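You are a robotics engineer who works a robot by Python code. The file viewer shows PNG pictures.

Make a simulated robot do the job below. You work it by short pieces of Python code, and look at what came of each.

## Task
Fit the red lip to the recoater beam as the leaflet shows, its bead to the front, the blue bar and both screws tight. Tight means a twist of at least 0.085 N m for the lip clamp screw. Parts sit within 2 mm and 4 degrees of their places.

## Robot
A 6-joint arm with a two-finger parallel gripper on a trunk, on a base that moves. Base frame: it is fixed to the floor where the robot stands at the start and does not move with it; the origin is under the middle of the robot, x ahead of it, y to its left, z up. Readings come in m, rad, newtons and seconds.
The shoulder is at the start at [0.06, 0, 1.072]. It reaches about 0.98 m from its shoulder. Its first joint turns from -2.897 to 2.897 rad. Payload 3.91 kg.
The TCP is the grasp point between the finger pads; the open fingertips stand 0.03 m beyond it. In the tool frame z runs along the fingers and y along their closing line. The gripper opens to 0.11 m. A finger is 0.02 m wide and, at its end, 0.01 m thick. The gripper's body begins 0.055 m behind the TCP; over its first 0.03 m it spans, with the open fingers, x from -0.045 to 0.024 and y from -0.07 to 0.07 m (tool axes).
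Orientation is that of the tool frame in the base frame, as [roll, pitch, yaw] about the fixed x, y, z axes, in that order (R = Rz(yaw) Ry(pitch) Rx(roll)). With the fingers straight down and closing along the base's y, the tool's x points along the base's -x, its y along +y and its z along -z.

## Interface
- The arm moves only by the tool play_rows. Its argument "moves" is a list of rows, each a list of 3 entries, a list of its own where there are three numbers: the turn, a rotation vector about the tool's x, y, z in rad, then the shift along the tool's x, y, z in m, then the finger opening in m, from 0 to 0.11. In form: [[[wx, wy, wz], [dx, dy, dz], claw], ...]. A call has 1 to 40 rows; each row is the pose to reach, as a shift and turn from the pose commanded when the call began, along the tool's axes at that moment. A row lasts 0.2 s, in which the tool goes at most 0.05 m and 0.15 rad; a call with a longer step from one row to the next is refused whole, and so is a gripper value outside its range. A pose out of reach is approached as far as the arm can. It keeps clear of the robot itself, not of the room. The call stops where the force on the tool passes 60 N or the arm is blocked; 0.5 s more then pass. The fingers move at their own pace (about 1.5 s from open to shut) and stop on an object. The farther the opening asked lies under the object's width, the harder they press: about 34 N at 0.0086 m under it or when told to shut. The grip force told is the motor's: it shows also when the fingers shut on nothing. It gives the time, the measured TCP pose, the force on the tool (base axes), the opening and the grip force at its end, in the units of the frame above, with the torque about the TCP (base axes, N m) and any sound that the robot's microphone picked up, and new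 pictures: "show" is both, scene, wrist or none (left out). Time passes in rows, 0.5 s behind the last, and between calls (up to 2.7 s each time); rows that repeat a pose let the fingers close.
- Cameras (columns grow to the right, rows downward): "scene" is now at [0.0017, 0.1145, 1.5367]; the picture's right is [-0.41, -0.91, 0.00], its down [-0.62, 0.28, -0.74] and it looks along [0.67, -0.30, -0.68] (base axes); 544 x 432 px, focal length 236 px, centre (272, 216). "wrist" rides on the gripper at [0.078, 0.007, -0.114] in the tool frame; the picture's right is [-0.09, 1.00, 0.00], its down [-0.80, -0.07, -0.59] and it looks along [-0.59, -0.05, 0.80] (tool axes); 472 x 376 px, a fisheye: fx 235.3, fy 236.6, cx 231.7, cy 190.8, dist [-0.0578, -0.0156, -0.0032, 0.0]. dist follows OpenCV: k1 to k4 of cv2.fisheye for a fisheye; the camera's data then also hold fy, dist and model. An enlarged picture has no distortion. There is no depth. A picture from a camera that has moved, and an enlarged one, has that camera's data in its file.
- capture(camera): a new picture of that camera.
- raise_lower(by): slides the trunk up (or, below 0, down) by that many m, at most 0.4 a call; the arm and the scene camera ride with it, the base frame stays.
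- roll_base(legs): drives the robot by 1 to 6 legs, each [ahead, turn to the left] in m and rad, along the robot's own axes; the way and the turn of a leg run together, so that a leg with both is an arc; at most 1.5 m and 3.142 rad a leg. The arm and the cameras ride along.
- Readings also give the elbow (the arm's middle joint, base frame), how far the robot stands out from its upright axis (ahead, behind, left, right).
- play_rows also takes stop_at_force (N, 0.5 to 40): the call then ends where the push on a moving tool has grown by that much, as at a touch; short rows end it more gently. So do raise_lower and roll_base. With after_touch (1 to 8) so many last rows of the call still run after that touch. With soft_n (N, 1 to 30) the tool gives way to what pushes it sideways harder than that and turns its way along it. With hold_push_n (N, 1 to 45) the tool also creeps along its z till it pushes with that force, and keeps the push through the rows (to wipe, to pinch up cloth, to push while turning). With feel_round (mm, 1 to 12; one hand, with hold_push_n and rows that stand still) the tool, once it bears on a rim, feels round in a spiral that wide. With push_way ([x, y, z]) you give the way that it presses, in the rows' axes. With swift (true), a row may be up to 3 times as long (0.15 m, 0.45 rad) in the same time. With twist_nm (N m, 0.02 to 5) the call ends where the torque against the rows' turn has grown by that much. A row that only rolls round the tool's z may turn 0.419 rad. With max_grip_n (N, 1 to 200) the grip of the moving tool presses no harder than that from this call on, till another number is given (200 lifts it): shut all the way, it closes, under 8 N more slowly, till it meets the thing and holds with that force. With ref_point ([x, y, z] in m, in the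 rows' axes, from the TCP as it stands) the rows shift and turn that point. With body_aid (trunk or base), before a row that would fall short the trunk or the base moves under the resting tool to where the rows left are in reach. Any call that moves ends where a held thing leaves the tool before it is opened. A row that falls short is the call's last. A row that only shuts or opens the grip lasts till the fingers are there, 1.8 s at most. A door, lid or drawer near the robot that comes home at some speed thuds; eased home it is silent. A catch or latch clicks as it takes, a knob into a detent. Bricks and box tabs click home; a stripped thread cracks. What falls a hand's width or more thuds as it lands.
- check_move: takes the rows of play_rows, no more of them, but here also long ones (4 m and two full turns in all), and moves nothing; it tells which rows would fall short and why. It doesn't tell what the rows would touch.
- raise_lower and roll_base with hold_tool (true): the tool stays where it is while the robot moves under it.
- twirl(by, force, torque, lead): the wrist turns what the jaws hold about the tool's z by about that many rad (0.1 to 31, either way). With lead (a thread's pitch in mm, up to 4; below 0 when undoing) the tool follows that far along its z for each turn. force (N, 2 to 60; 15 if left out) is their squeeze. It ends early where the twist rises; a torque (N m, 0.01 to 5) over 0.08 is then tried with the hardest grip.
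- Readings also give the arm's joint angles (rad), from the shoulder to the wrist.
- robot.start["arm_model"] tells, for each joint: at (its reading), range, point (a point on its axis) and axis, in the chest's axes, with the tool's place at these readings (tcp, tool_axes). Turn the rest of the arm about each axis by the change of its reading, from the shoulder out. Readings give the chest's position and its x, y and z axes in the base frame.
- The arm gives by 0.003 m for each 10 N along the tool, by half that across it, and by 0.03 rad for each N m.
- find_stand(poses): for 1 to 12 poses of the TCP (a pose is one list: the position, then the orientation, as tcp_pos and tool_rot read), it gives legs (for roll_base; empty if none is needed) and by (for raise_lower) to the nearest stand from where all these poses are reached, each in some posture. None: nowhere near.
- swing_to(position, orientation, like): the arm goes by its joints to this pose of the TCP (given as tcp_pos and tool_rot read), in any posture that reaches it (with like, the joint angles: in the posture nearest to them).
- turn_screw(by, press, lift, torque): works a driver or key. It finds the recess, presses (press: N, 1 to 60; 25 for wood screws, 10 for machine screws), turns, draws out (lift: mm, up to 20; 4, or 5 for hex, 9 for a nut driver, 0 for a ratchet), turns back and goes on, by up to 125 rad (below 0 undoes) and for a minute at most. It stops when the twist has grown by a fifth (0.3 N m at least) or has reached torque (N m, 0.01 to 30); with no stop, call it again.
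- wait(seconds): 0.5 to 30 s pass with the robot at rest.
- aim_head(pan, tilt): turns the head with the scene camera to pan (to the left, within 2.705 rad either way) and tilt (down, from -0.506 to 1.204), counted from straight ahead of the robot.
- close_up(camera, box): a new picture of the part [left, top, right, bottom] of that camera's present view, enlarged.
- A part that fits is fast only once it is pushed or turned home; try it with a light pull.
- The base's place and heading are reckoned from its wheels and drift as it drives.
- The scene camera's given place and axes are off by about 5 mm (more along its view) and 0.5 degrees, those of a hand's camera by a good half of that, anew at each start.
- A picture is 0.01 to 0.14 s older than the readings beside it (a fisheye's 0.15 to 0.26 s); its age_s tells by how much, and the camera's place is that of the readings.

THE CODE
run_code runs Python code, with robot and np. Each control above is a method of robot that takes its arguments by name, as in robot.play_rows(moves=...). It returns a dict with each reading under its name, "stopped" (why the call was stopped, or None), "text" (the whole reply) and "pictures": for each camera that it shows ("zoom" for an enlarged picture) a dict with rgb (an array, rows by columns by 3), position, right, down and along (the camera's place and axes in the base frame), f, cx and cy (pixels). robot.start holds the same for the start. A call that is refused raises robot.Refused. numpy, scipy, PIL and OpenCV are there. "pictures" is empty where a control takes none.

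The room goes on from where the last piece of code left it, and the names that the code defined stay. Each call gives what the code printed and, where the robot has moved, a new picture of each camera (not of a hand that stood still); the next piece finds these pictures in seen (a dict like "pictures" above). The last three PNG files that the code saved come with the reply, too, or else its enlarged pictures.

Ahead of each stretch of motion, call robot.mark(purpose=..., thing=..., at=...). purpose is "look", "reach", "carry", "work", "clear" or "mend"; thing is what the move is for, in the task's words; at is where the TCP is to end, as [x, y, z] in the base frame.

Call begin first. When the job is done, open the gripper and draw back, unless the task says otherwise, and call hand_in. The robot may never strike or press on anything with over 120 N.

Request:
begin()

```text
The code runs in /workdir/runs/start0.
t: 0.0
tcp_pos: [0.3876, -0.0964, 1.139]
tool_rot: [-3.141, -0.001, 3.141]
ft_force: [-0.9, 0.1, -0.3]
moment: [-0.03, 0.05, 0.0]
gripper_width: 0.1098
grip_force: 0.1
joint angles: [0.284, -0.112, 0.0, 2.14, 0.0, 1.115, -0.284]
elbow: [0.052, 0.0019, 1.4746]
trunk travel left (down, up): [-0.497, 0.113]
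robot x, y, heading: [0.001, 0.0013, 0.004]
stands out: [0.438, 0.26, 0.263, 0.263]
chest position: [-0.0013, -0.0014, 1.0716]
chest axes: [[1.0, 0.0, 0.0], [0.0, 1.0, 0.0], [0.0, 0.0, 1.0]]
head pan, tilt: [-0.426, 0.742]
at 0 s; pictures: scene, wrist
```

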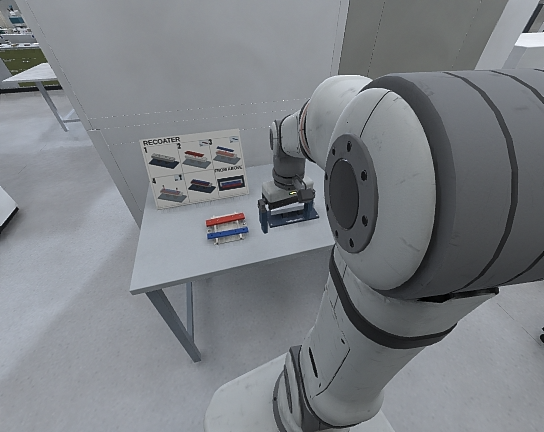

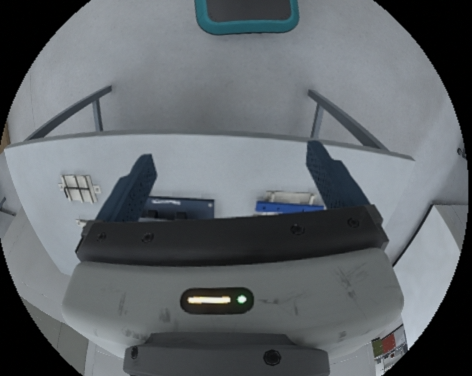

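```python
print(robot.start.keys())
print(robot.start['arm_model'])
from PIL import Image
def sv(p,name):
    Image.fromarray(np.asarray(p['rgb']).astype(np.uint8)).save(name)
def cu(cam,box,name):
    r=robot.close_up(camera=cam,box=box); p=r['pictures']['zoom']; sv(p,name); return p
a=cu('scene',[135,122,255,214],'a.png')
print({k:v for k,v in a.items() if k!='rgb'}, a['rgb'].shape)
b=cu('scene',[190,195,270,259],'b.png')
c=cu('scene',[250,175,340,247],'c.png')
```

```text
dict_keys(['stopped', 'text', 't', 'tcp_pos', 'tool_rot', 'ft_force', 'moment', 'gripper_width', 'grip_force', 'joint angles', 'elbow', 'trunk travel left (down, up)', 'robot x, y, heading', 'stands out', 'chest position', 'chest axes', 'head pan, tilt', 'pictures', 'arm_model'])
{'at': [0.28501, -0.1124, 0.0, 2.1396, 0.0, 1.11439, -0.28501], 'range': [[-2.86234, 2.86234], [-1.46608, 2.05949], [0.0, 0.0], [0.03491, 2.56563], [-2.86234, 2.86234], [-2.00713, 2.00713], [-3.00197, 3.00197]], 'point': [[0.06, 0.0, -0.1598], [0.06, 0.0, 0.0002], [0.0471, 0.0038, 0.1194], [0.053, 0.002, 0.4019], [0.1709, -0.0325, 0.3836], [0.3877, -0.0961, 0.2727], [0.3877, -0.0961, 0.2027]], 'axis': [[0.0, 0.0, -1.0], [0.2812, 0.9596, 0.0], [0.0, 0.0, 0.0], [0.2812, 0.9596, 0.0], [0.8614, -0.2524, -0.4407], [0.2812, 0.9596, 0.0], [0.0, 0.0, -1.0]], 'slides': [False, False, False, False, False, False, False], 'tcp': [0.3877, -0.0961, 0.0677], 'tool_axes': [[-1.0, 0.0, 0.0], [0.0, 1.0, 0.0], [0.0, 0.0, -1.0]]}
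{'position': array([0.0017, 0.1145, 1.5367]), 'right': array([-0.4134, -0.9106,  0.    ]), 'down': array([-0.6153,  0.2793, -0.7371]), 'along': array([ 0.6712, -0.3047, -0.6757]), 'f': 1070.7, 'cx': 621.1, 'cy': 433.6, 'age_s': 0.025} (432, 544, 3)
at 0 s; pictures: a.png, b.png, c.png
```

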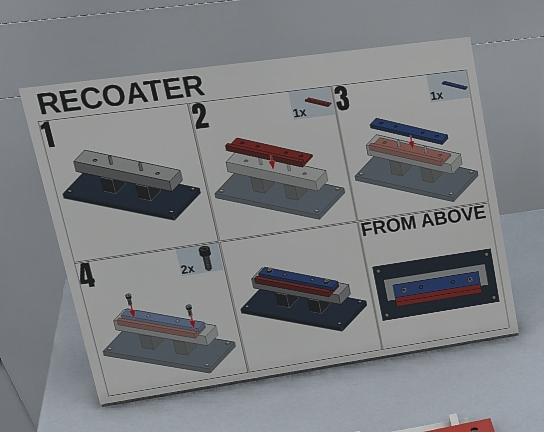

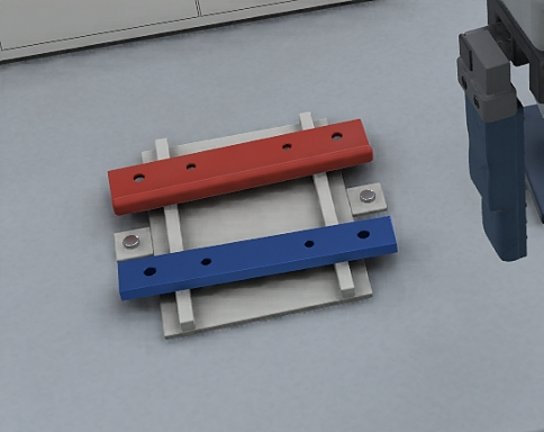

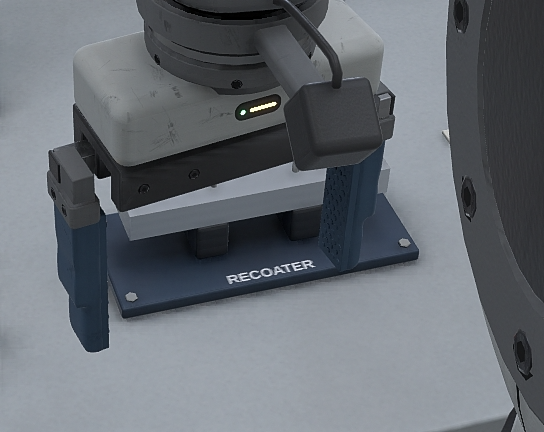

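```python
a=cu('scene',[175,138,219,173],'a.png')
b=cu('scene',[210,162,250,194],'b.png')
c=cu('scene',[180,168,220,200],'c.png')
```

```text
at 0 s; pictures: a.png, b.png, c.png
```

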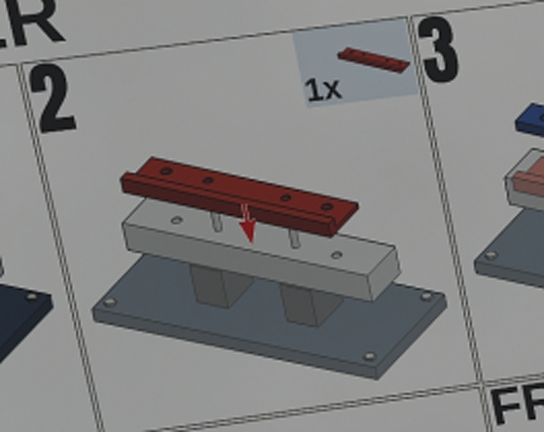

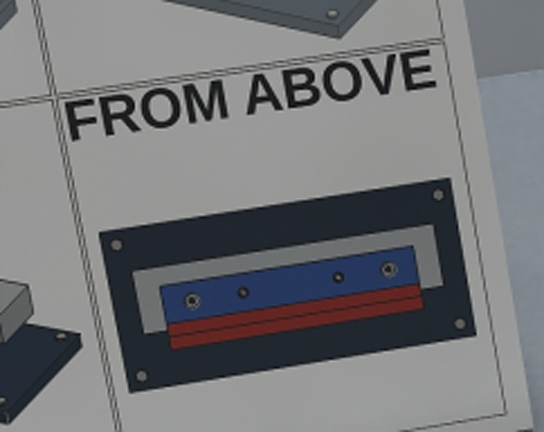

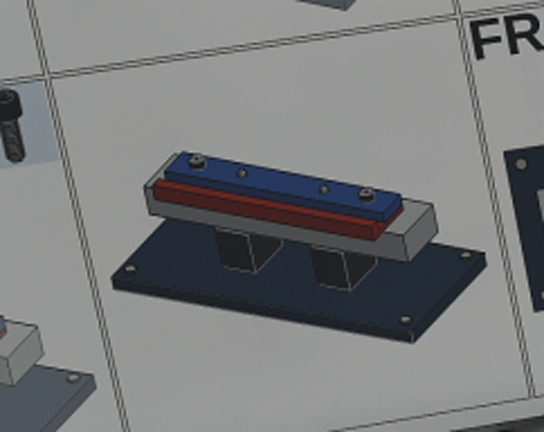

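```python
a=cu('scene',[142,144,182,176],'a.png')
b=cu('scene',[206,135,246,167],'b.png')
c=cu('scene',[150,174,194,209],'c.png')
```

```text
at 0 s; pictures: a.png, b.png, c.png
```

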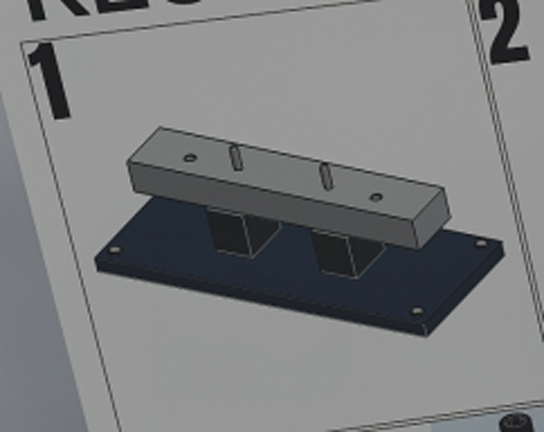

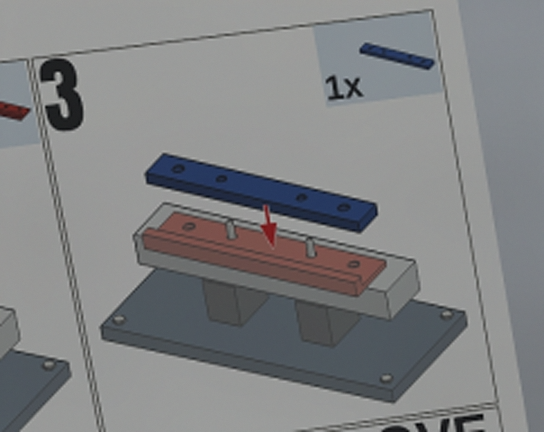

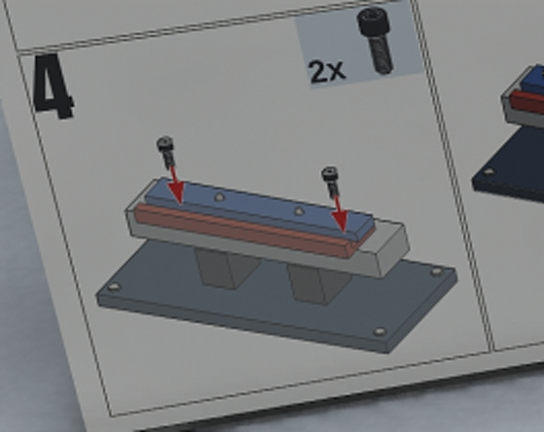

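```python
a=cu('wrist',[40,155,130,227],'a.png')
b=cu('wrist',[130,170,230,250],'b.png')
c=cu('wrist',[245,160,335,232],'c.png')
print({k:v for k,v in a.items() if k!='rgb'})
print({k:v for k,v in robot.start['pictures']['wrist'].items() if k!='rgb'})
```

```text
{'position': array([ 0.3094, -0.0881,  1.2525]), 'right': array([ 8.97e-02,  9.96e-01, -8.00e-04]), 'down': array([ 0.8009, -0.0716,  0.5945]), 'along': array([ 0.5921, -0.0539, -0.8041]), 'f': 660.3, 'cx': 780.7, 'cy': 235.0, 'age_s': 0.223}
{'position': array([ 0.3094, -0.0881,  1.2525]), 'right': array([ 8.97e-02,  9.96e-01, -8.00e-04]), 'down': array([ 0.8009, -0.0716,  0.5945]), 'along': array([ 0.5921, -0.0539, -0.8041]), 'f': 235.3, 'cx': 231.7, 'cy': 190.8, 'fy': 236.6, 'dist': array([-0.0578, -0.0156, -0.0032,  0.    ]), 'model': 'fisheye', 'age_s': 0.223}
at 0 s; pictures: a.png, b.png, c.png
```

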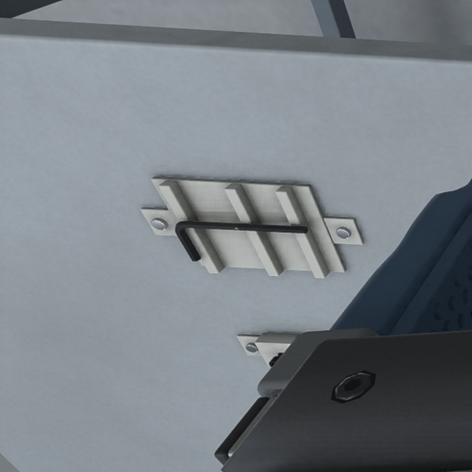

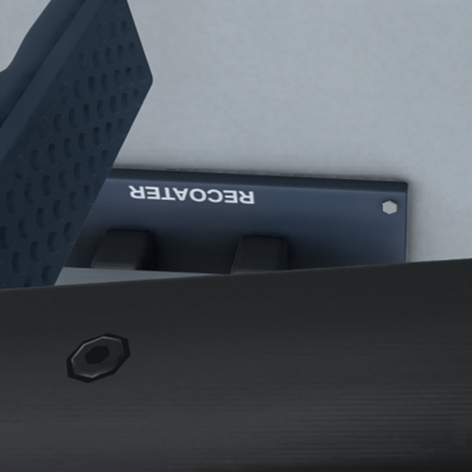

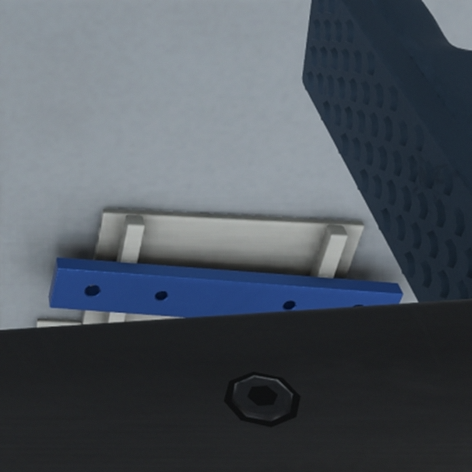

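```python
import cv2
from scipy.spatial.transform import Rotation as Rot
np.set_printoptions(precision=4,suppress=True,linewidth=150)
def ray(p,uv):
    u,v=uv
    if p.get('model')=='fisheye':
        K=np.array([[p['f'],0,p['cx']],[0,p['fy'],p['cy']],[0,0,1.]])
        x,y=cv2.fisheye.undistortPoints(np.array([[[u,v]]],float),K,np.array(p['dist'],float))[0,0]
    else:
        x=(u-p['cx'])/p['f']; y=(v-p['cy'])/p.get('fy',p['f'])
    d=np.array(p['along'])+x*np.array(p['right'])+y*np.array(p['down'])
    return np.array(p['position'],float),d/np.linalg.norm(d)
def onz(p,uv,z):
    o,d=ray(p,uv); return o+d*(z-o[2])/d[2]
def tri(obs):
    A=np.zeros((3,3));b=np.zeros(3);R=[ray(p,uv) for p,uv in obs]
    for o,d in R:
        M=np.eye(3)-np.outer(d,d);A+=M;b+=M@o
    X=np.linalg.solve(A,b)
    return X,[round(float(np.linalg.norm(np.cross(X-o,d))),4) for o,d in R]
def proj(p,X):
    d=np.array(X,float)-p['position']; x,y,z=d@p['right'],d@p['down'],d@p['along']
    if p.get('model')=='fisheye':
        r=np.hypot(x,y); th=np.arctan2(r,z); k=p['dist']
        td=th*(1+k[0]*th**2+k[1]*th**4+k[2]*th**6+k[3]*th**8)
        return np.array([p['cx']+p['f']*td*x/max(r,1e-12),p['cy']+p['fy']*td*y/max(r,1e-12)])
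    return np.array([p['cx']+p['f']*x/z,p['cy']+p.get('fy',p['f'])*y/z])
w_key0,w_beam0,w_bar0=a,b,c
s_parts=cu('scene',[190,195,270,259],'x.png')
s_beam=cu('scene',[250,175,340,247],'x.png')
for s,w in [((363.5,234.5),(92.5,290)),((309,243.5),(161,295.5)),((206,261.5),(289.5,305)),((165,335),(363,224)),((372,294),(103,210))]:
    print(tri([(s_parts,s),(w_bar0,w)]))
print(tri([(s_beam,(131,297)),(w_beam0,(390,207))]))
import os; os.remove('x.png')
a=cu('scene',[202,205,252,245],'a.png')
s_parts2=a
```

```text
(array([ 0.6319, -0.0491,  0.8792]), [0.0024, 0.0024])
(array([ 0.6389, -0.0186,  0.8783]), [0.0023, 0.0023])
(array([0.6493, 0.0388, 0.8785]), [0.0024, 0.0024])
(array([0.6206, 0.0725, 0.861 ]), [0.0019, 0.0019])
(array([ 0.6031, -0.0423,  0.8601]), [0.0022, 0.0022])
(array([ 0.6194, -0.1617,  0.8734]), [0.0029, 0.0029])
at 0 s; pictures: a.png
```

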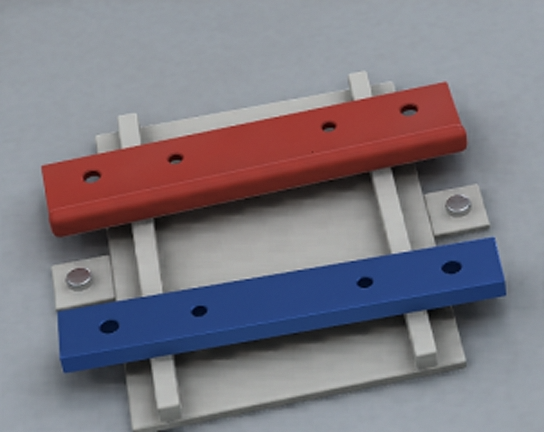

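```python
for n,uv in dict(rh1=(92.5,177),rh2=(176,158.5),rh3=(329,126.5),rh4=(409,109.5),rBL=(42,166),rBR=(447,82),rFL=(51,222),rFR=(465,134),bh1=(109,326.5),bh2=(199,311),bh3=(365,282.5),bh4=(451.5,267.5),bBL=(58,311),bBR=(495,237),bFL=(61,360),bFR=(506,283)).items():
    print(n,onz(s_parts2,uv,0.878))
for n,uv in dict(FL=(122,309),FR=(419,250),boltL=(131,297),boltR=(404,243)).items(): print(n,onz(s_beam,uv,0.868))
for n,uv in dict(tip=(307,230),bend=(178,226),short=(197,259)).items(): print(n,onz(w_key0,uv,0.875))
print(onz(w_key0,(275,358),0.88))
print(robot.start['text'])
```

```text
rh1 [0.7294 0.0567 0.878 ]
rh2 [0.7263 0.0258 0.878 ]
rh3 [ 0.7196 -0.0319  0.878 ]
rh4 [ 0.7162 -0.0628  0.878 ]
rBL [0.7431 0.0725 0.878 ]
rBR [ 0.7252 -0.0813  0.878 ]
rFL [0.7121 0.0762 0.878 ]
rFR [ 0.6942 -0.0777  0.878 ]
bh1 [0.6519 0.0695 0.878 ]
bh2 [0.6462 0.0388 0.878 ]
bh3 [ 0.6353 -0.0189  0.878 ]
bh4 [ 0.6295 -0.0496  0.878 ]
bBL [0.6667 0.0841 0.878 ]
bBR [ 0.6376 -0.0691  0.878 ]
bFL [0.6432 0.0885 0.878 ]
bFR [ 0.6142 -0.0647  0.878 ]
FL [ 0.6127 -0.1541  0.868 ]
FR [ 0.5802 -0.366   0.868 ]
boltL [ 0.6206 -0.1642  0.868 ]
boltR [ 0.5906 -0.3604  0.868 ]
tip [ 0.5531 -0.4468  0.875 ]
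bend [ 0.5417 -0.5356  0.875 ]
short [ 0.5711 -0.5405  0.875 ]
[ 0.6711 -0.5344  0.88  ]
t: 0.0
tcp_pos: [0.3876, -0.0964, 1.139]
tool_rot: [-3.141, -0.001, 3.141]
ft_force: [-0.9, 0.1, -0.3]
moment: [-0.03, 0.05, 0.0]
gripper_width: 0.1098
grip_force: 0.1
joint angles: [0.284, -0.112, 0.0, 2.14, 0.0, 1.115, -0.284]
elbow: [0.052, 0.0019, 1.4746]
trunk travel left (down, up): [-0.497, 0.113]
robot x, y, heading: [0.001, 0.0013, 0.004]
stands out: [0.438, 0.26, 0.263, 0.263]
chest position: [-0.0013, -0.0014, 1.0716]
chest axes: [[1.0, 0.0, 0.0], [0.0, 1.0, 0.0], [0.0, 0.0, 1.0]]
head pan, tilt: [-0.426, 0.742]
at 0 s; pictures: none, as the robot has not moved
```

```python
S0=robot.start['pictures']['scene'];W0=robot.start['pictures']['wrist']
for uv in [(130,291),(330,243)]: print(onz(S0,uv,0.857))
for uv in [(8,150),(230,135),(413,160)]: print(onz(W0,uv,0.857))
print('base front',onz(W0,(245,34),0.25))
print('holder corner',onz(s_beam,(444,132),0.86))
def Rdown(yaw): # yaw: direction of tool x in base
    return Rot.from_euler('xyz',[np.pi,0,yaw]).as_matrix()
def eul(R): return Rot.from_matrix(R).as_euler('xyz').tolist()
P=[[0.72,0,0.90]+eul(Rdown(np.pi/2-0.11)),[0.645,-0.27,0.95]+eul(Rdown(np.pi/2-0.15)),[0.69,-0.53,0.90]+eul(Rdown(np.pi-0.5)),[0.69,-0.53,1.0]+eul(Rdown(np.pi-0.5)),[0.55,-0.49,0.9]+eul(Rdown(np.pi/2-0.15))]
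r=robot.find_stand(poses=P);print(r['text'])
```

```text
[0.5429 0.3621 0.857 ]
[ 0.4483 -0.3295  0.857 ]
[ 0.3805 -0.7991  0.857 ]
[ 0.4757 -0.1065  0.857 ]
[0.5455 0.3508 0.857 ]
base front [ 0.2663 -0.0306  0.25  ]
holder corner [ 0.6936 -0.4634  0.86  ]
legs: [[0.0, -0.785], [0.2121, 0.0], [0.0, 0.785]]
by: 0.0
at 0 s; pictures: scene, wrist
```

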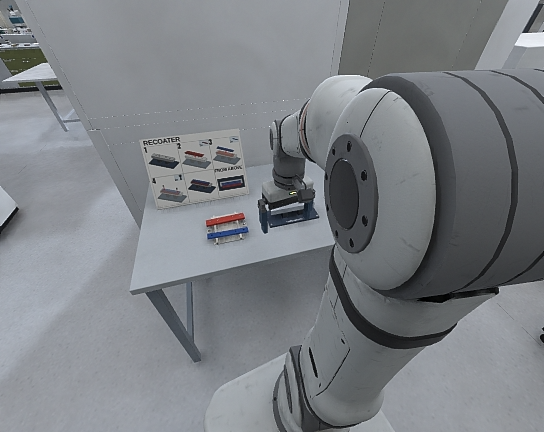

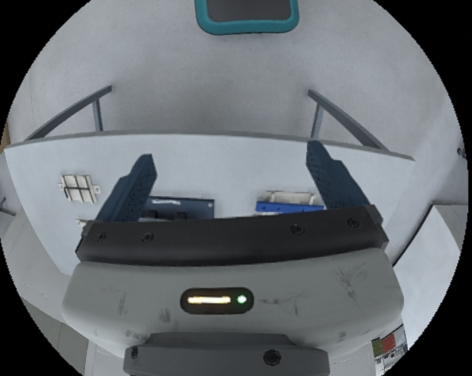

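```python
robot.mark(purpose='reach',thing='red lip',at=[0.47,-0.29,1.139])
r=robot.roll_base(legs=[[0.17,-0.45]]);print(r['text'])
```

```text
t: 2.2
tcp_pos: [0.4744, -0.2774, 1.1389]
tool_rot: [-3.141, 0.002, 2.69]
ft_force: [0.2, 1.1, 0.2]
moment: [0.03, -0.01, -0.01]
gripper_width: 0.1098
grip_force: 0.1
joint angles: [0.284, -0.112, 0.0, 2.14, 0.0, 1.115, -0.284]
elbow: [0.2169, -0.0406, 1.4728]
trunk travel left (down, up): [-0.497, 0.113]
robot x, y, heading: [0.1669, -0.0208, -0.456]
stands out: [0.438, 0.26, 0.263, 0.263]
chest position: [0.1679, -0.0213, 1.0722]
chest axes: [[0.8998, -0.4362, 0.0002], [0.4362, 0.8998, 0.0], [-0.0002, 0.0001, 1.0]]
head pan, tilt: [-0.426, 0.742]
at 2 s; pictures: scene, wrist
```

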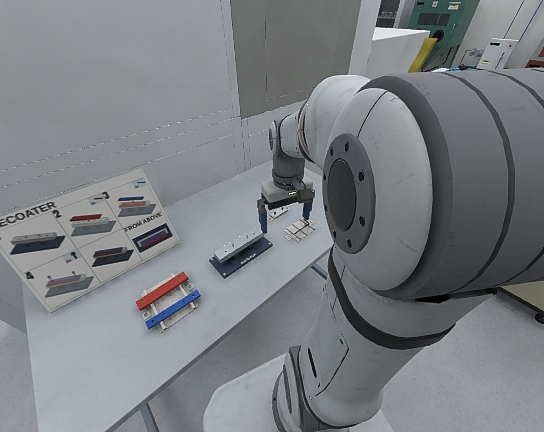

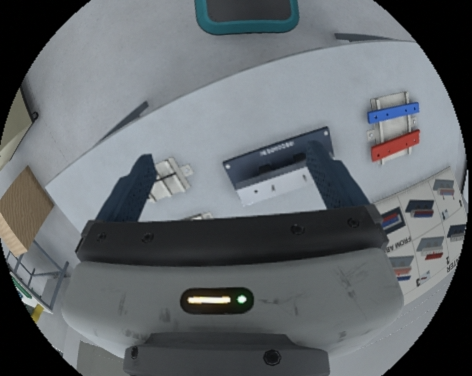

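```python
last=r
S1=seen['scene'];W1=seen['wrist']
s1_beam=cu('scene',[205,226,275,282],'a.png')
s1_parts=cu('scene',[128,268,210,334],'b.png')
s1_key=cu('scene',[262,198,322,246],'c.png')
```

```text
at 2 s; pictures: a.png, b.png, c.png
```

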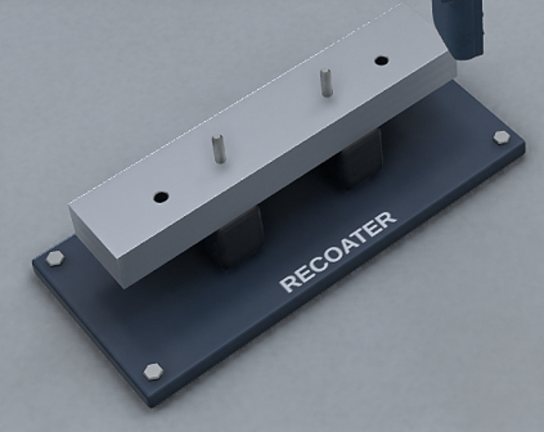

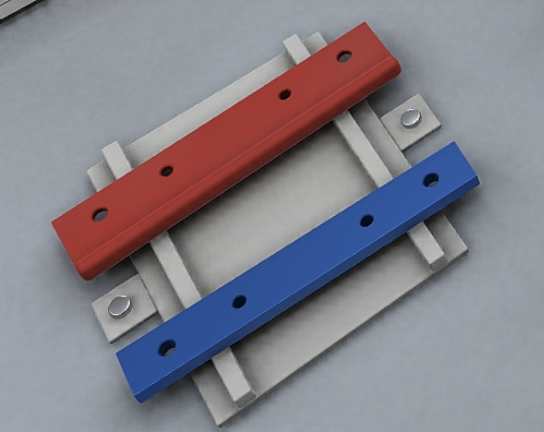

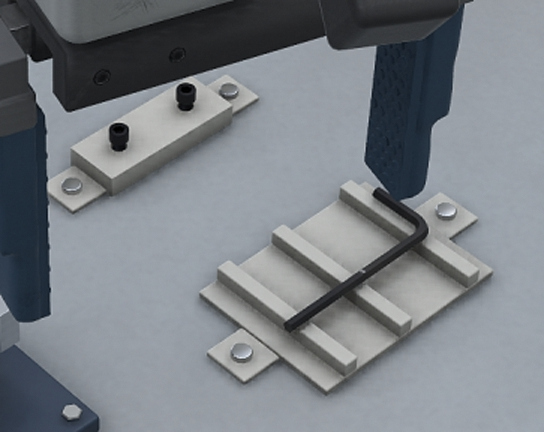

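```python
w1_beam=cu('wrist',[220,115,335,215],'a.png')
w1_parts=cu('wrist',[355,88,435,170],'b.png')
s1_leaf=cu('scene',[62,200,122,248],'c.png')
print({k:v for k,v in w1_beam.items() if k!='rgb'});print({k:v for k,v in w1_parts.items() if k!='rgb'})
```

```text
{'position': array([ 0.4067, -0.238 ,  1.254 ]), 'right': array([ 0.5149,  0.8572, -0.0013]), 'down': array([ 0.6902, -0.4138,  0.5936]), 'along': array([ 0.5083, -0.3066, -0.8048]), 'f': 855.8, 'cx': 44.1, 'cy': 344.2, 'age_s': 0.219}
{'position': array([ 0.4067, -0.238 ,  1.254 ]), 'right': array([ 0.5149,  0.8572, -0.0013]), 'down': array([ 0.6902, -0.4138,  0.5936]), 'along': array([ 0.5083, -0.3066, -0.8048]), 'f': 467.0, 'cx': -277.1, 'cy': 447.4, 'age_s': 0.219}
at 2 s; pictures: a.png, b.png, c.png
```

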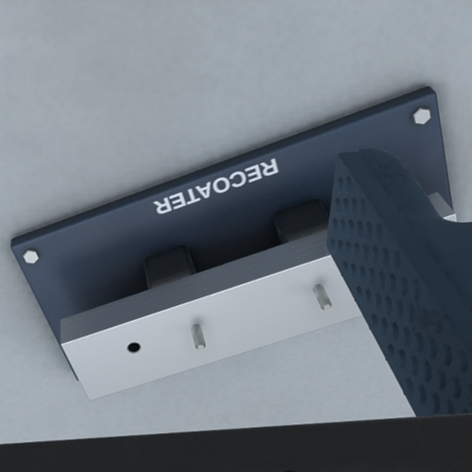

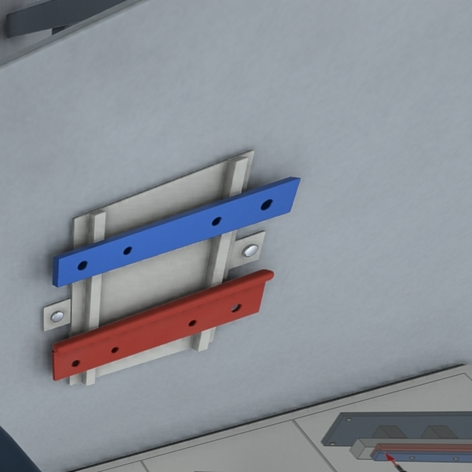

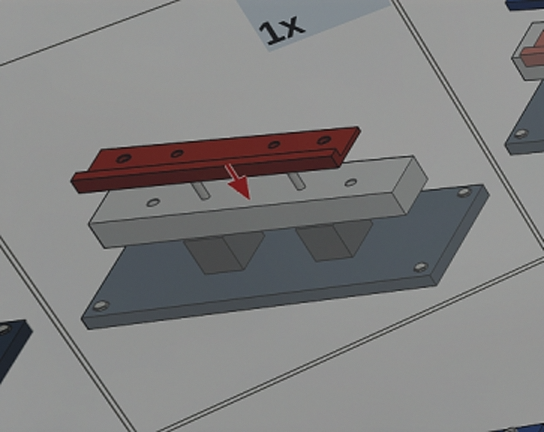

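```python
for n,s,w in [('rh1',(100,214.5),(236.5,308)),('rh2',(167,171.5),(192,323.5)),('rh3',(285,94.5),(114.5,350)),('rh4',(344,56.5),(75.5,363.5)),
 ('bh1',(166.5,348),(266.5,204.5)),('bh2',(239,301.5),(216.5,221)),('bh3',(366.5,220.5),(127.5,250.5)),('bh4',(430.5,180),(82.5,265.5)),
 ('plateFL',(219,425),(254,150)),('plateFR',(468,251),(74,217)),('rBL',(52,224),(259,313)),('rBR',(366,22),(52,380))]:
    print(n,tri([(s1_parts,s),(w1_parts,w)]))
for n,s,w in [('h4',(381.5,60.5),(134,347.5)),('p3b',(327,93),(196,327)),('p3t',(325.5,71),(200,345)),('p2b',(220.5,160),(319,288)),('p2t',(217.5,138),(326,305)),('boltL',(153,371),(422,116)),('boltR',(502,136),(31,257)),('FR',(456,62),(61,343))]:
    print(n,tri([(s1_beam,s),(w1_beam,w)]))
for n,uv in dict(s1=(119,129),s2=(186,90)).items(): print(n,onz(s1_key,uv,0.885))
```

```text
rh1 (array([0.7438, 0.0583, 0.8694]), [0.0019, 0.0019])
rh2 (array([0.7411, 0.0271, 0.8684]), [0.0021, 0.0021])
rh3 (array([ 0.7344, -0.0317,  0.8684]), [0.0019, 0.0019])
rh4 (array([ 0.731 , -0.0629,  0.8681]), [0.002, 0.002])
bh1 (array([0.6612, 0.0715, 0.8725]), [0.0014, 0.0014])
bh2 (array([0.6554, 0.0404, 0.8725]), [0.0014, 0.0014])
bh3 (array([ 0.645 , -0.0176,  0.8719]), [0.0014, 0.0014])
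bh4 (array([ 0.6395, -0.0486,  0.8715]), [0.0015, 0.0015])
plateFL (array([0.6249, 0.0744, 0.8561]), [0.0014, 0.0014])
plateFR (array([ 0.6072, -0.0412,  0.8543]), [0.0012, 0.0012])
rBL (array([0.7577, 0.0746, 0.8692]), [0.0028, 0.0028])
rBR (array([ 0.7411, -0.0825,  0.8655]), [0.0014, 0.0014])
h4 (array([ 0.6454, -0.3307,  0.9113]), [0.0021, 0.0021])
p3b (array([ 0.6497, -0.2989,  0.9122]), [0.0017, 0.0017])
p3t (array([ 0.6491, -0.2989,  0.9276]), [0.0017, 0.0017])
p2b (array([ 0.658 , -0.2395,  0.913 ]), [0.002, 0.002])
p2t (array([ 0.6578, -0.2399,  0.9275]), [0.0019, 0.0019])
boltL (array([ 0.6286, -0.1643,  0.863 ]), [0.0017, 0.0017])
boltR (array([ 0.6008, -0.3647,  0.8593]), [0.0019, 0.0019])
FR (array([ 0.6337, -0.367 ,  0.8915]), [0.0049, 0.0049])
s1 [ 0.6776 -0.4919  0.885 ]
s2 [ 0.6707 -0.5336  0.885 ]
at 2 s; pictures: none, as the robot has not moved
```

```python
LOG=[]
def pose(r): return np.array(r['tcp_pos'],float),Rot.from_euler('xyz',r['tool_rot']).as_matrix()
cmd={'p':pose(last)[0],'R':Rdown(2.6903),'g':0.11}
def path_rows(wps,g=None,vs=0.04,ws=0.12,hold=0,ease=True,nmin=1):
    # wps: list of (p,R); smooth path from the commanded pose
    p0,R0,g0=cmd['p'],cmd['R'],cmd['g']; g=g0 if g is None else g
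    P=[p0]+[np.array(w[0],float) for w in wps]; Rs=[R0]
    for w in wps: Rs.append(Rs[-1] if w[1] is None else w[1])
    rv=[Rot.from_matrix(Rs[i].T@Rs[i+1]).as_rotvec() for i in range(len(wps))]
    L=[max(np.linalg.norm(P[i+1]-P[i])/vs,np.linalg.norm(rv[i])/ws,1e-6) for i in range(len(wps))]
    C=np.r_[0,np.cumsum(L)];T=C[-1]
    if ease and T>2:
        n=int(np.ceil(T-2)); w=np.r_[1/3,2/3,np.ones(n),2/3,1/3]
    else: w=np.ones(max(nmin,int(np.ceil(T))))
    s=np.cumsum(w)/w.sum()*T; rows=[]
    for k,t in enumerate(s):
        i=min(np.searchsorted(C,t,side='left')-1,len(wps)-1); i=max(i,0); f=min(1,(t-C[i])/L[i])
        p=P[i]+f*(P[i+1]-P[i]); R=Rs[i]@Rot.from_rotvec(rv[i]*f).as_matrix()
        rows.append([Rot.from_matrix(R0.T@R).as_rotvec().tolist(),(R0.T@(p-p0)).tolist(),float(g)])
    rows+= [rows[-1]]*hold
    return rows,P[-1],Rs[-1],g
def brief(r):
    print('t',r['t'],'tcp',r['tcp_pos'],'rot',r['tool_rot'],'F',r['ft_force'],'M',r['moment'],'w',r['gripper_width'],'gf',r['grip_force'],'q',r['joint angles'],'stopped',r['stopped'])
    std=('t:','tcp_pos','tool_rot','ft_force','moment','gripper_width','grip_force','joint angles','elbow','trunk','robot x','stands','chest','head')
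    for l in r['text'].split('\n'):
        if not l.startswith(std): print('  >',l)
def go(wps,g=None,vs=0.04,ws=0.12,hold=0,ease=True,nmin=1,**kw):
    global last
    rows,p,R,g=path_rows(wps,g,vs,ws,hold,ease,nmin)
    r=robot.play_rows(moves=rows,**kw); last=r
    cmd.update(p=p,R=R,g=g)
    if r['stopped'] or 'hold_push_n' in kw or 'soft_n' in kw: cmd['p']=pose(r)[0]
    brief(r); print('  cmd',cmd['p'],'rows',len(rows))
    LOG.append((dict(cmd),r))
    return r
print(onz(S0,(157,209),0.85),onz(S0,(249,194),0.85))
yaw_lip=np.arctan2(0.1212,0.0130)
tgt=[0.731,-0.002,1.0]
rows=path_rows([(tgt,Rdown(yaw_lip))],g=0.056)[0]
print(robot.check_move(moves=rows)['text'])
robot.mark(purpose='reach',thing='red lip',at=[0.731,-0.002,0.895])
r=go([(tgt,Rdown(yaw_lip))],g=0.056)
```

```text
[0.9372 0.2514 0.85  ] [ 0.8713 -0.1593  0.85  ]
every row is in reach
t 5.3 tcp [0.73, -0.0028, 1.0002] rot [-3.137, -0.001, 1.463] F [-0.2, 0.7, -1.1] M [-0.01, -0.02, -0.01] w 0.0555 gf 0.0 q [-0.541, 0.447, 0.0, 1.829, -0.002, 0.871, 1.768] stopped None
  > joints allow a turn about the tool's z of: [1.222, -4.712]
  cmd [ 0.731 -0.002  1.   ] rows 13
at 5 s; pictures: scene, wrist
```

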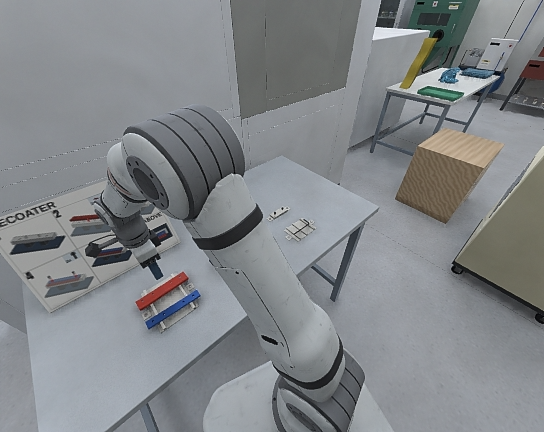

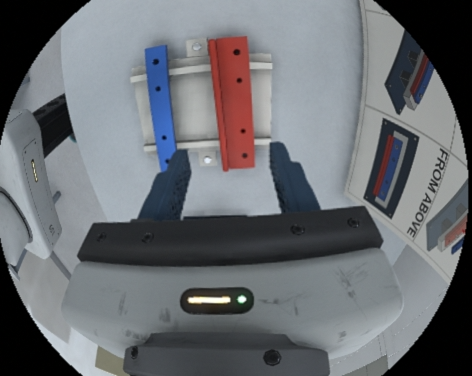

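```python
def meta(p): return {k:v for k,v in p.items() if k!='rgb'}
W2=seen['wrist'];S2=seen['scene'];r2=last
print(meta(W2));print(meta(S2));print(meta(S1))
w2_parts=cu('wrist',[125,25,285,185],'a.png');print(meta(w2_parts))
w2_f=cu('wrist',[165,105,300,225],'b.png');print(meta(w2_f))
s2_hand=cu('scene',[128,240,210,306],'c.png')
rr=robot.capture(camera='wrist');print(rr['text']);print(meta(rr['pictures']['wrist']))
```

```text
{'position': array([0.7473, 0.074 , 1.1147]), 'right': array([ 0.981 , -0.1939, -0.0047]), 'down': array([-0.153 , -0.7882,  0.5961]), 'along': array([-0.1193, -0.584 , -0.8029]), 'f': 235.3, 'cx': 231.7, 'cy': 190.8, 'fy': 236.6, 'dist': array([-0.0578, -0.0156, -0.0032,  0.    ]), 'model': 'fisheye', 'age_s': 0.221}
{'position': array([0.2185, 0.0802, 1.5367]), 'right': array([-0.7692, -0.6391,  0.    ]), 'down': array([-0.4318,  0.5198, -0.7371]), 'along': array([ 0.4711, -0.5669, -0.6758]), 'f': 236.2, 'cx': 272.0, 'cy': 216.0, 'age_s': 0.023}
{'position': array([0.2182, 0.0804, 1.5367]), 'right': array([-0.7692, -0.639 , -0.0001]), 'down': array([-0.4316,  0.5197, -0.7373]), 'along': array([ 0.4712, -0.5671, -0.6756]), 'f': 236.2, 'cx': 272.0, 'cy': 216.0, 'age_s': 0.02}
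{'position': array([0.7473, 0.074 , 1.1147]), 'right': array([ 0.981 , -0.1939, -0.0047]), 'down': array([-0.153 , -0.7882,  0.5961]), 'along': array([-0.1193, -0.584 , -0.8029]), 'f': 471.9, 'cx': 322.4, 'cy': 483.5, 'age_s': 0.221}
{'position': array([0.7473, 0.074 , 1.1147]), 'right': array([ 0.981 , -0.1939, -0.0047]), 'down': array([-0.153 , -0.7882,  0.5961]), 'along': array([-0.1193, -0.584 , -0.8029]), 'f': 751.7, 'cx': 232.9, 'cy': 328.5, 'age_s': 0.221}
taken
{'position': array([0.7473, 0.074 , 1.1147]), 'right': array([ 0.981 , -0.1939, -0.0047]), 'down': array([-0.153 , -0.7882,  0.5961]), 'along': array([-0.1193, -0.584 , -0.8029]), 'f': 235.3, 'cx': 231.7, 'cy': 190.8, 'fy': 236.6, 'dist': array([-0.0578, -0.0156, -0.0032,  0.    ]), 'model': 'fisheye', 'age_s': 0.221}
at 5 s; pictures: a.png, b.png, c.png
```

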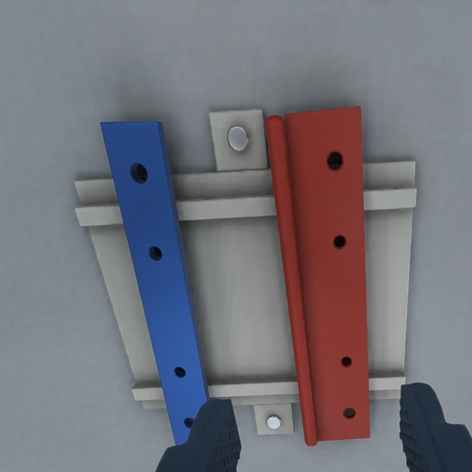

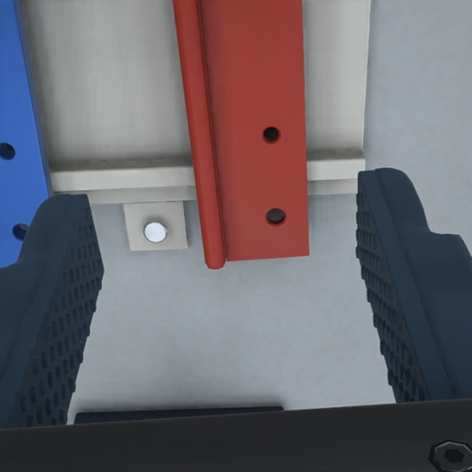

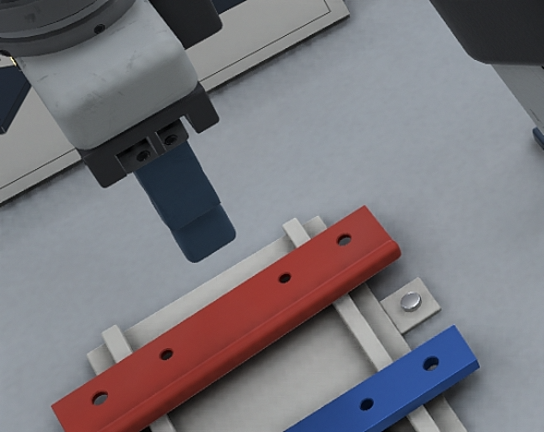

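```python
def zoom_at(cam,base,X,half):
    uv=proj(base,X); W,H=(472,376) if cam=='wrist' else (544,432)
    box=[max(0,uv[0]-half),max(0,uv[1]-half),min(W,uv[0]+half),min(H,uv[1]+half)]
    return robot.close_up(camera=cam,box=[int(round(b)) for b in box])['pictures']['zoom']
def fit_blob(p,uv,rad,dbg=None):
    # rim of a hole: walk inward from the surrounding surface to the first clear change
    im=cv2.GaussianBlur(np.asarray(p['rgb']).astype(np.float32),(0,0),0.7); c=np.array(uv,float)
    from scipy.ndimage import map_coordinates as mc
    for it in range(3):
        pts=[]
        for a in np.linspace(0,2*np.pi,48,endpoint=False):
            t=np.arange(rad*1.7,0,-0.25); x=c[0]+t*np.cos(a); y=c[1]+t*np.sin(a)
            v=np.stack([mc(im[:,:,k],[y,x],order=1,mode='nearest') for k in range(3)],1)
            bg=v[:6].mean(0); d=np.linalg.norm(np.minimum(v-bg,0),axis=1)/np.linalg.norm(bg)
            i=np.argmax(d>0.2)
            if d[i]>0.2:
                gr=np.gradient(d); lo=max(0,i-6); j=lo+np.argmax(gr[lo:i+6]); pts.append((x[j],y[j]))
        pts=np.array(pts,np.float32); e=cv2.fitEllipse(pts); c=np.array(e[0])
    if dbg is not None:
        s=160/(4*rad); M=np.array([[s,0,80-s*c[0]],[0,s,80-s*c[1]]]); t=cv2.warpAffine(np.asarray(p['rgb']).astype(np.uint8),M,(160,160),flags=cv2.INTER_CUBIC)
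        cv2.ellipse(t,((80,80),(e[1][0]*s,e[1][1]*s),e[2]),(0,255,0),1); dbg.append(t)
    return c,e
def sheet(d,name,n=6):
    d=list(d)
    while len(d)%n: d.append(np.zeros_like(d[0]))
    Image.fromarray(np.vstack([np.hstack(d[i:i+n]) for i in range(0,len(d),n)])).save(name)
OBS=[] # (cam, view id, picture, point, uv, sigma px)
dbg=[]
def add(cam,vid,p,n,uv,rad=None,sig=0.7):
    if rad: uv,e=fit_blob(p,uv,rad,dbg)
    OBS.append((cam,vid,meta(p),n,np.array(uv,float),sig))
for n,s,w,w2 in [('rh1',(100,214.5),(236.5,308),(335,160)),('rh2',(167,171.5),(192,323.5),(339.5,241.5)),('rh3',(285,94.5),(114.5,350),(346,362)),('rh4',(344,56.5),(75.5,363.5),(349,413)),
 ('bh1',(166.5,348),(266.5,204.5),(139,173)),('bh2',(239,301.5),(216.5,221),(155.5,253)),('bh3',(366.5,220.5),(127.5,250.5),(180,372)),('bh4',(430.5,180),(82.5,265.5),None)]:
    add('scene','s1',s1_parts,n,s,8); add('wrist','w1',w1_parts,n,w,5.5)
    if w2: add('wrist','w2',w2_parts,n,w2,8)
for n,s,w,w2 in [('tabL',(119,305),(250.5,250.5),(237.5,137.5)),('tabR',(411,117),(57.5,316),(274,423))]:
    add('scene','s1',s1_parts,n,s,sig=1.5); add('wrist','w1',w1_parts,n,w,sig=1.2); add('wrist','w2',w2_parts,n,w2,sig=1.2)
add('scene','s1',s1_beam,'h4',(381.5,60.5),7);add('wrist','w1',w1_beam,'h4',(134,347.5),7)
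for n,s,w in [('p3t',(325.5,71),(200,345)),('p2t',(217.5,138),(326,305)),('boltL',(153,371),(422,116)),('boltR',(502,136),(31,257))]:
    add('scene','s1',s1_beam,n,s,sig=1.5);add('wrist','w1',w1_beam,n,w,sig=1.5)
sheet(dbg,'a.png')
from scipy.optimize import least_squares
def corr(p,e):
    C=np.array([p['right'],p['down'],p['along']]).T; U,_,Vt=np.linalg.svd(C); C=U@Vt
    q=dict(p); q['position']=np.array(p['position'])+C@e[:3]; C=C@Rot.from_rotvec(e[3:6]).as_matrix()
    q['right'],q['down'],q['along']=C.T; return q
CAL={'scene':np.zeros(6),'wrist':np.zeros(6)};PT={}
def BA(extra=None,verbose=True):
    names=sorted({o[3] for o in OBS}); names=[n for n in names if len({o[1] for o in OBS if o[3]==n})>1]
    views=sorted({o[1] for o in OBS}); ob=[o for o in OBS if o[3] in names]
    X0=[tri([(o[2],o[4]) for o in ob if o[3]==n])[0] for n in names]; nv=len(views)
    def un(x): return {'scene':x[:6],'wrist':x[6:12]},dict(zip(views,x[12:12+6*nv].reshape(-1,6))),dict(zip(names,x[12+6*nv:].reshape(-1,3)))
    def f(x):
        c,v,P=un(x); res=[]; cache={}
        for cam,vid,p,n,uv,s in ob:
            k=(vid,p['f'],p['cx'],p['cy'])
            if k not in cache: cache[k]=corr(p,c[cam]+v[vid])
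            res+=list((proj(cache[k],P[n])-uv)/s)
        res+=list(x[:6]/np.r_[.004,.004,.007,[.007]*3])+list(x[6:12]/np.r_[.0025,.0025,.004,[.004]*3])
        for vid in views: res+=list(v[vid]/np.r_[[.0002]*3,[.0006]*3])
        if extra: res+=list(extra(c,P))
        return np.array(res)
    s=least_squares(f,np.r_[np.zeros(12+6*nv),np.ravel(X0)],x_scale=1e-3)
    c,v,P=un(s.x); cov=np.linalg.inv(s.jac.T@s.jac); sc,_,sP=un(np.sqrt(np.diag(cov)))
    CAL.update(c);PT.update(P); global VIEW; VIEW=v
    if verbose:
        print('cost',2*s.cost,'dof',len(s.fun)-len(s.x),'max',np.abs(s.fun).max())
        for k in c: print(k,c[k],'+-',sc[k])
        for n in names: print(n,P[n],'+-',sP[n])
    return s
def ex(c,P):
    return [(P[a][2]-P[b][2])/0.0002 for a,b in [('rh1','rh4'),('rh2','rh3'),('rh1','rh2'),('bh1','bh4'),('bh2','bh3'),('bh1','bh2'),('tabL','tabR'),('boltL','boltR'),('p2t','p3t')]]
s=BA(ex)
```

```text
cost 4.687706245939263 dof 42 max 0.8302476046538252
scene [ 0.001  -0.0014 -0.0033  0.001  -0.0058 -0.0007] +- [0.0028 0.0031 0.0046 0.0038 0.0032 0.0031]
wrist [ 0.0017 -0.0001  0.0019  0.0002 -0.0006  0.0005] +- [0.0014 0.0021 0.0029 0.0033 0.0022 0.0028]
bh1 [0.6664 0.0749 0.8678] +- [0.0014 0.002  0.0032]
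bh2 [0.6606 0.0435 0.8679] +- [0.0013 0.0019 0.0032]
bh3 [ 0.6498 -0.0153  0.8679] +- [0.0012 0.0016 0.0032]
bh4 [ 0.644  -0.0466  0.8678] +- [0.0012 0.0015 0.0032]
boltL [ 0.6326 -0.1631  0.8604] +- [0.0017 0.0012 0.0036]
boltR [ 0.603  -0.363   0.8604] +- [0.0019 0.0012 0.0036]
h4 [ 0.6501 -0.3308  0.9085] +- [0.0022 0.0011 0.0039]
p2t [ 0.6624 -0.2393  0.925 ] +- [0.0019 0.0009 0.0036]
p3t [ 0.6537 -0.2987  0.925 ] +- [0.0019 0.001  0.0036]
rh1 [0.7509 0.0624 0.8636] +- [0.0012 0.0019 0.0033]
rh2 [0.7474 0.0307 0.8636] +- [0.0012 0.0018 0.0033]
rh3 [ 0.7407 -0.0288  0.8636] +- [0.001  0.0015 0.0033]
rh4 [ 0.7371 -0.0606  0.8636] +- [0.001  0.0014 0.0033]
tabL [0.7103 0.0786 0.8534] +- [0.0014 0.002  0.0033]
tabR [ 0.6891 -0.0637  0.8534] +- [0.0012 0.0015 0.0033]
at 5 s; pictures: a.png
```

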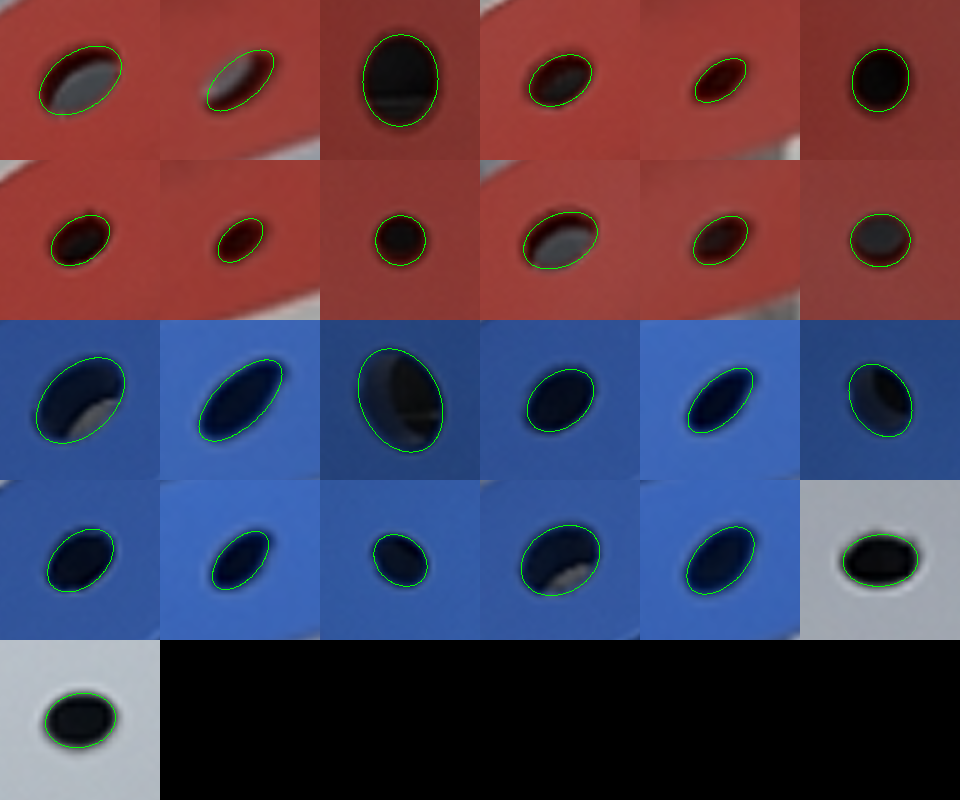

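```python
# nominal camera in tool frame
al=np.array([-0.5921,-0.0537,0.8041]);ri=np.array([-0.0903,0.9959,0.0]);al/=np.linalg.norm(al);ri-=al*(ri@al);ri/=np.linalg.norm(ri);dn=np.cross(al,ri)
C_T=np.array([ri,dn,al]).T; P_T=np.array([0.078,0.0072,-0.1142])
def toolpose(p):
    C=np.array([p['right'],p['down'],p['along']]).T;U,_,Vt=np.linalg.svd(C);R=U@Vt@C_T.T
    return np.array(p['position'])-R@P_T,R
def intool(p,cal=True):
    q=dict(p);q['position']=P_T;q['right'],q['down'],q['along']=C_T.T
    return corr(q,CAL['wrist']) if cal else q
for W in (W0,W1,W2): t,R=toolpose(W);print(t,np.array(eul(R)))
def crop(p,c,half,size=480,marks=()):
    s=size/(2*half);M=np.array([[s,0,size/2-s*c[0]],[0,s,size/2-s*c[1]]])
    t=cv2.warpAffine(np.asarray(p['rgb']).astype(np.uint8),M,(size,size),flags=cv2.INTER_CUBIC)
    t=(255*(t/255.)**0.65).astype(np.uint8)
    for m in marks:
        q=M@np.r_[m,1];cv2.drawMarker(t,(int(round(q[0])),int(round(q[1]))),(255,255,0),cv2.MARKER_CROSS,9,1)
    return t
w2_fl=zoom_at('wrist',intool(W2),[0,-0.028,0.02],32);w2_fr=zoom_at('wrist',intool(W2),[0,0.028,0.02],32)
T=[]
for p,y in [(w_beam0,-0.055),(w_bar0,0.055),(w2_fl,-0.0278),(w2_fr,0.0278)]:
    q=intool(p,False);c=proj(q,[0,y,0.024]);h=p['f']*0.13
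    T.append(crop(p,c,h,marks=[proj(q,[x,y,0.03]) for x in(-0.01,0.01)]));print(c,h)
sheet(T,'a.png',2)
```

```text
[ 0.3874 -0.0953  1.1383] [-3.1408 -0.0001 -3.1409]
[ 0.4736 -0.2785  1.1397] [-3.1404 -0.0013  2.6911]
[ 0.7314 -0.0029  1.0007] [-3.1368  0.0015  1.4661]
[138.8225  50.5618] 129.48000000000002
[327.9932  42.8676] 143.884
[278.3689 221.6213] 208.741
[227.2233 227.2514] 209.183
at 5 s; pictures: a.png
```

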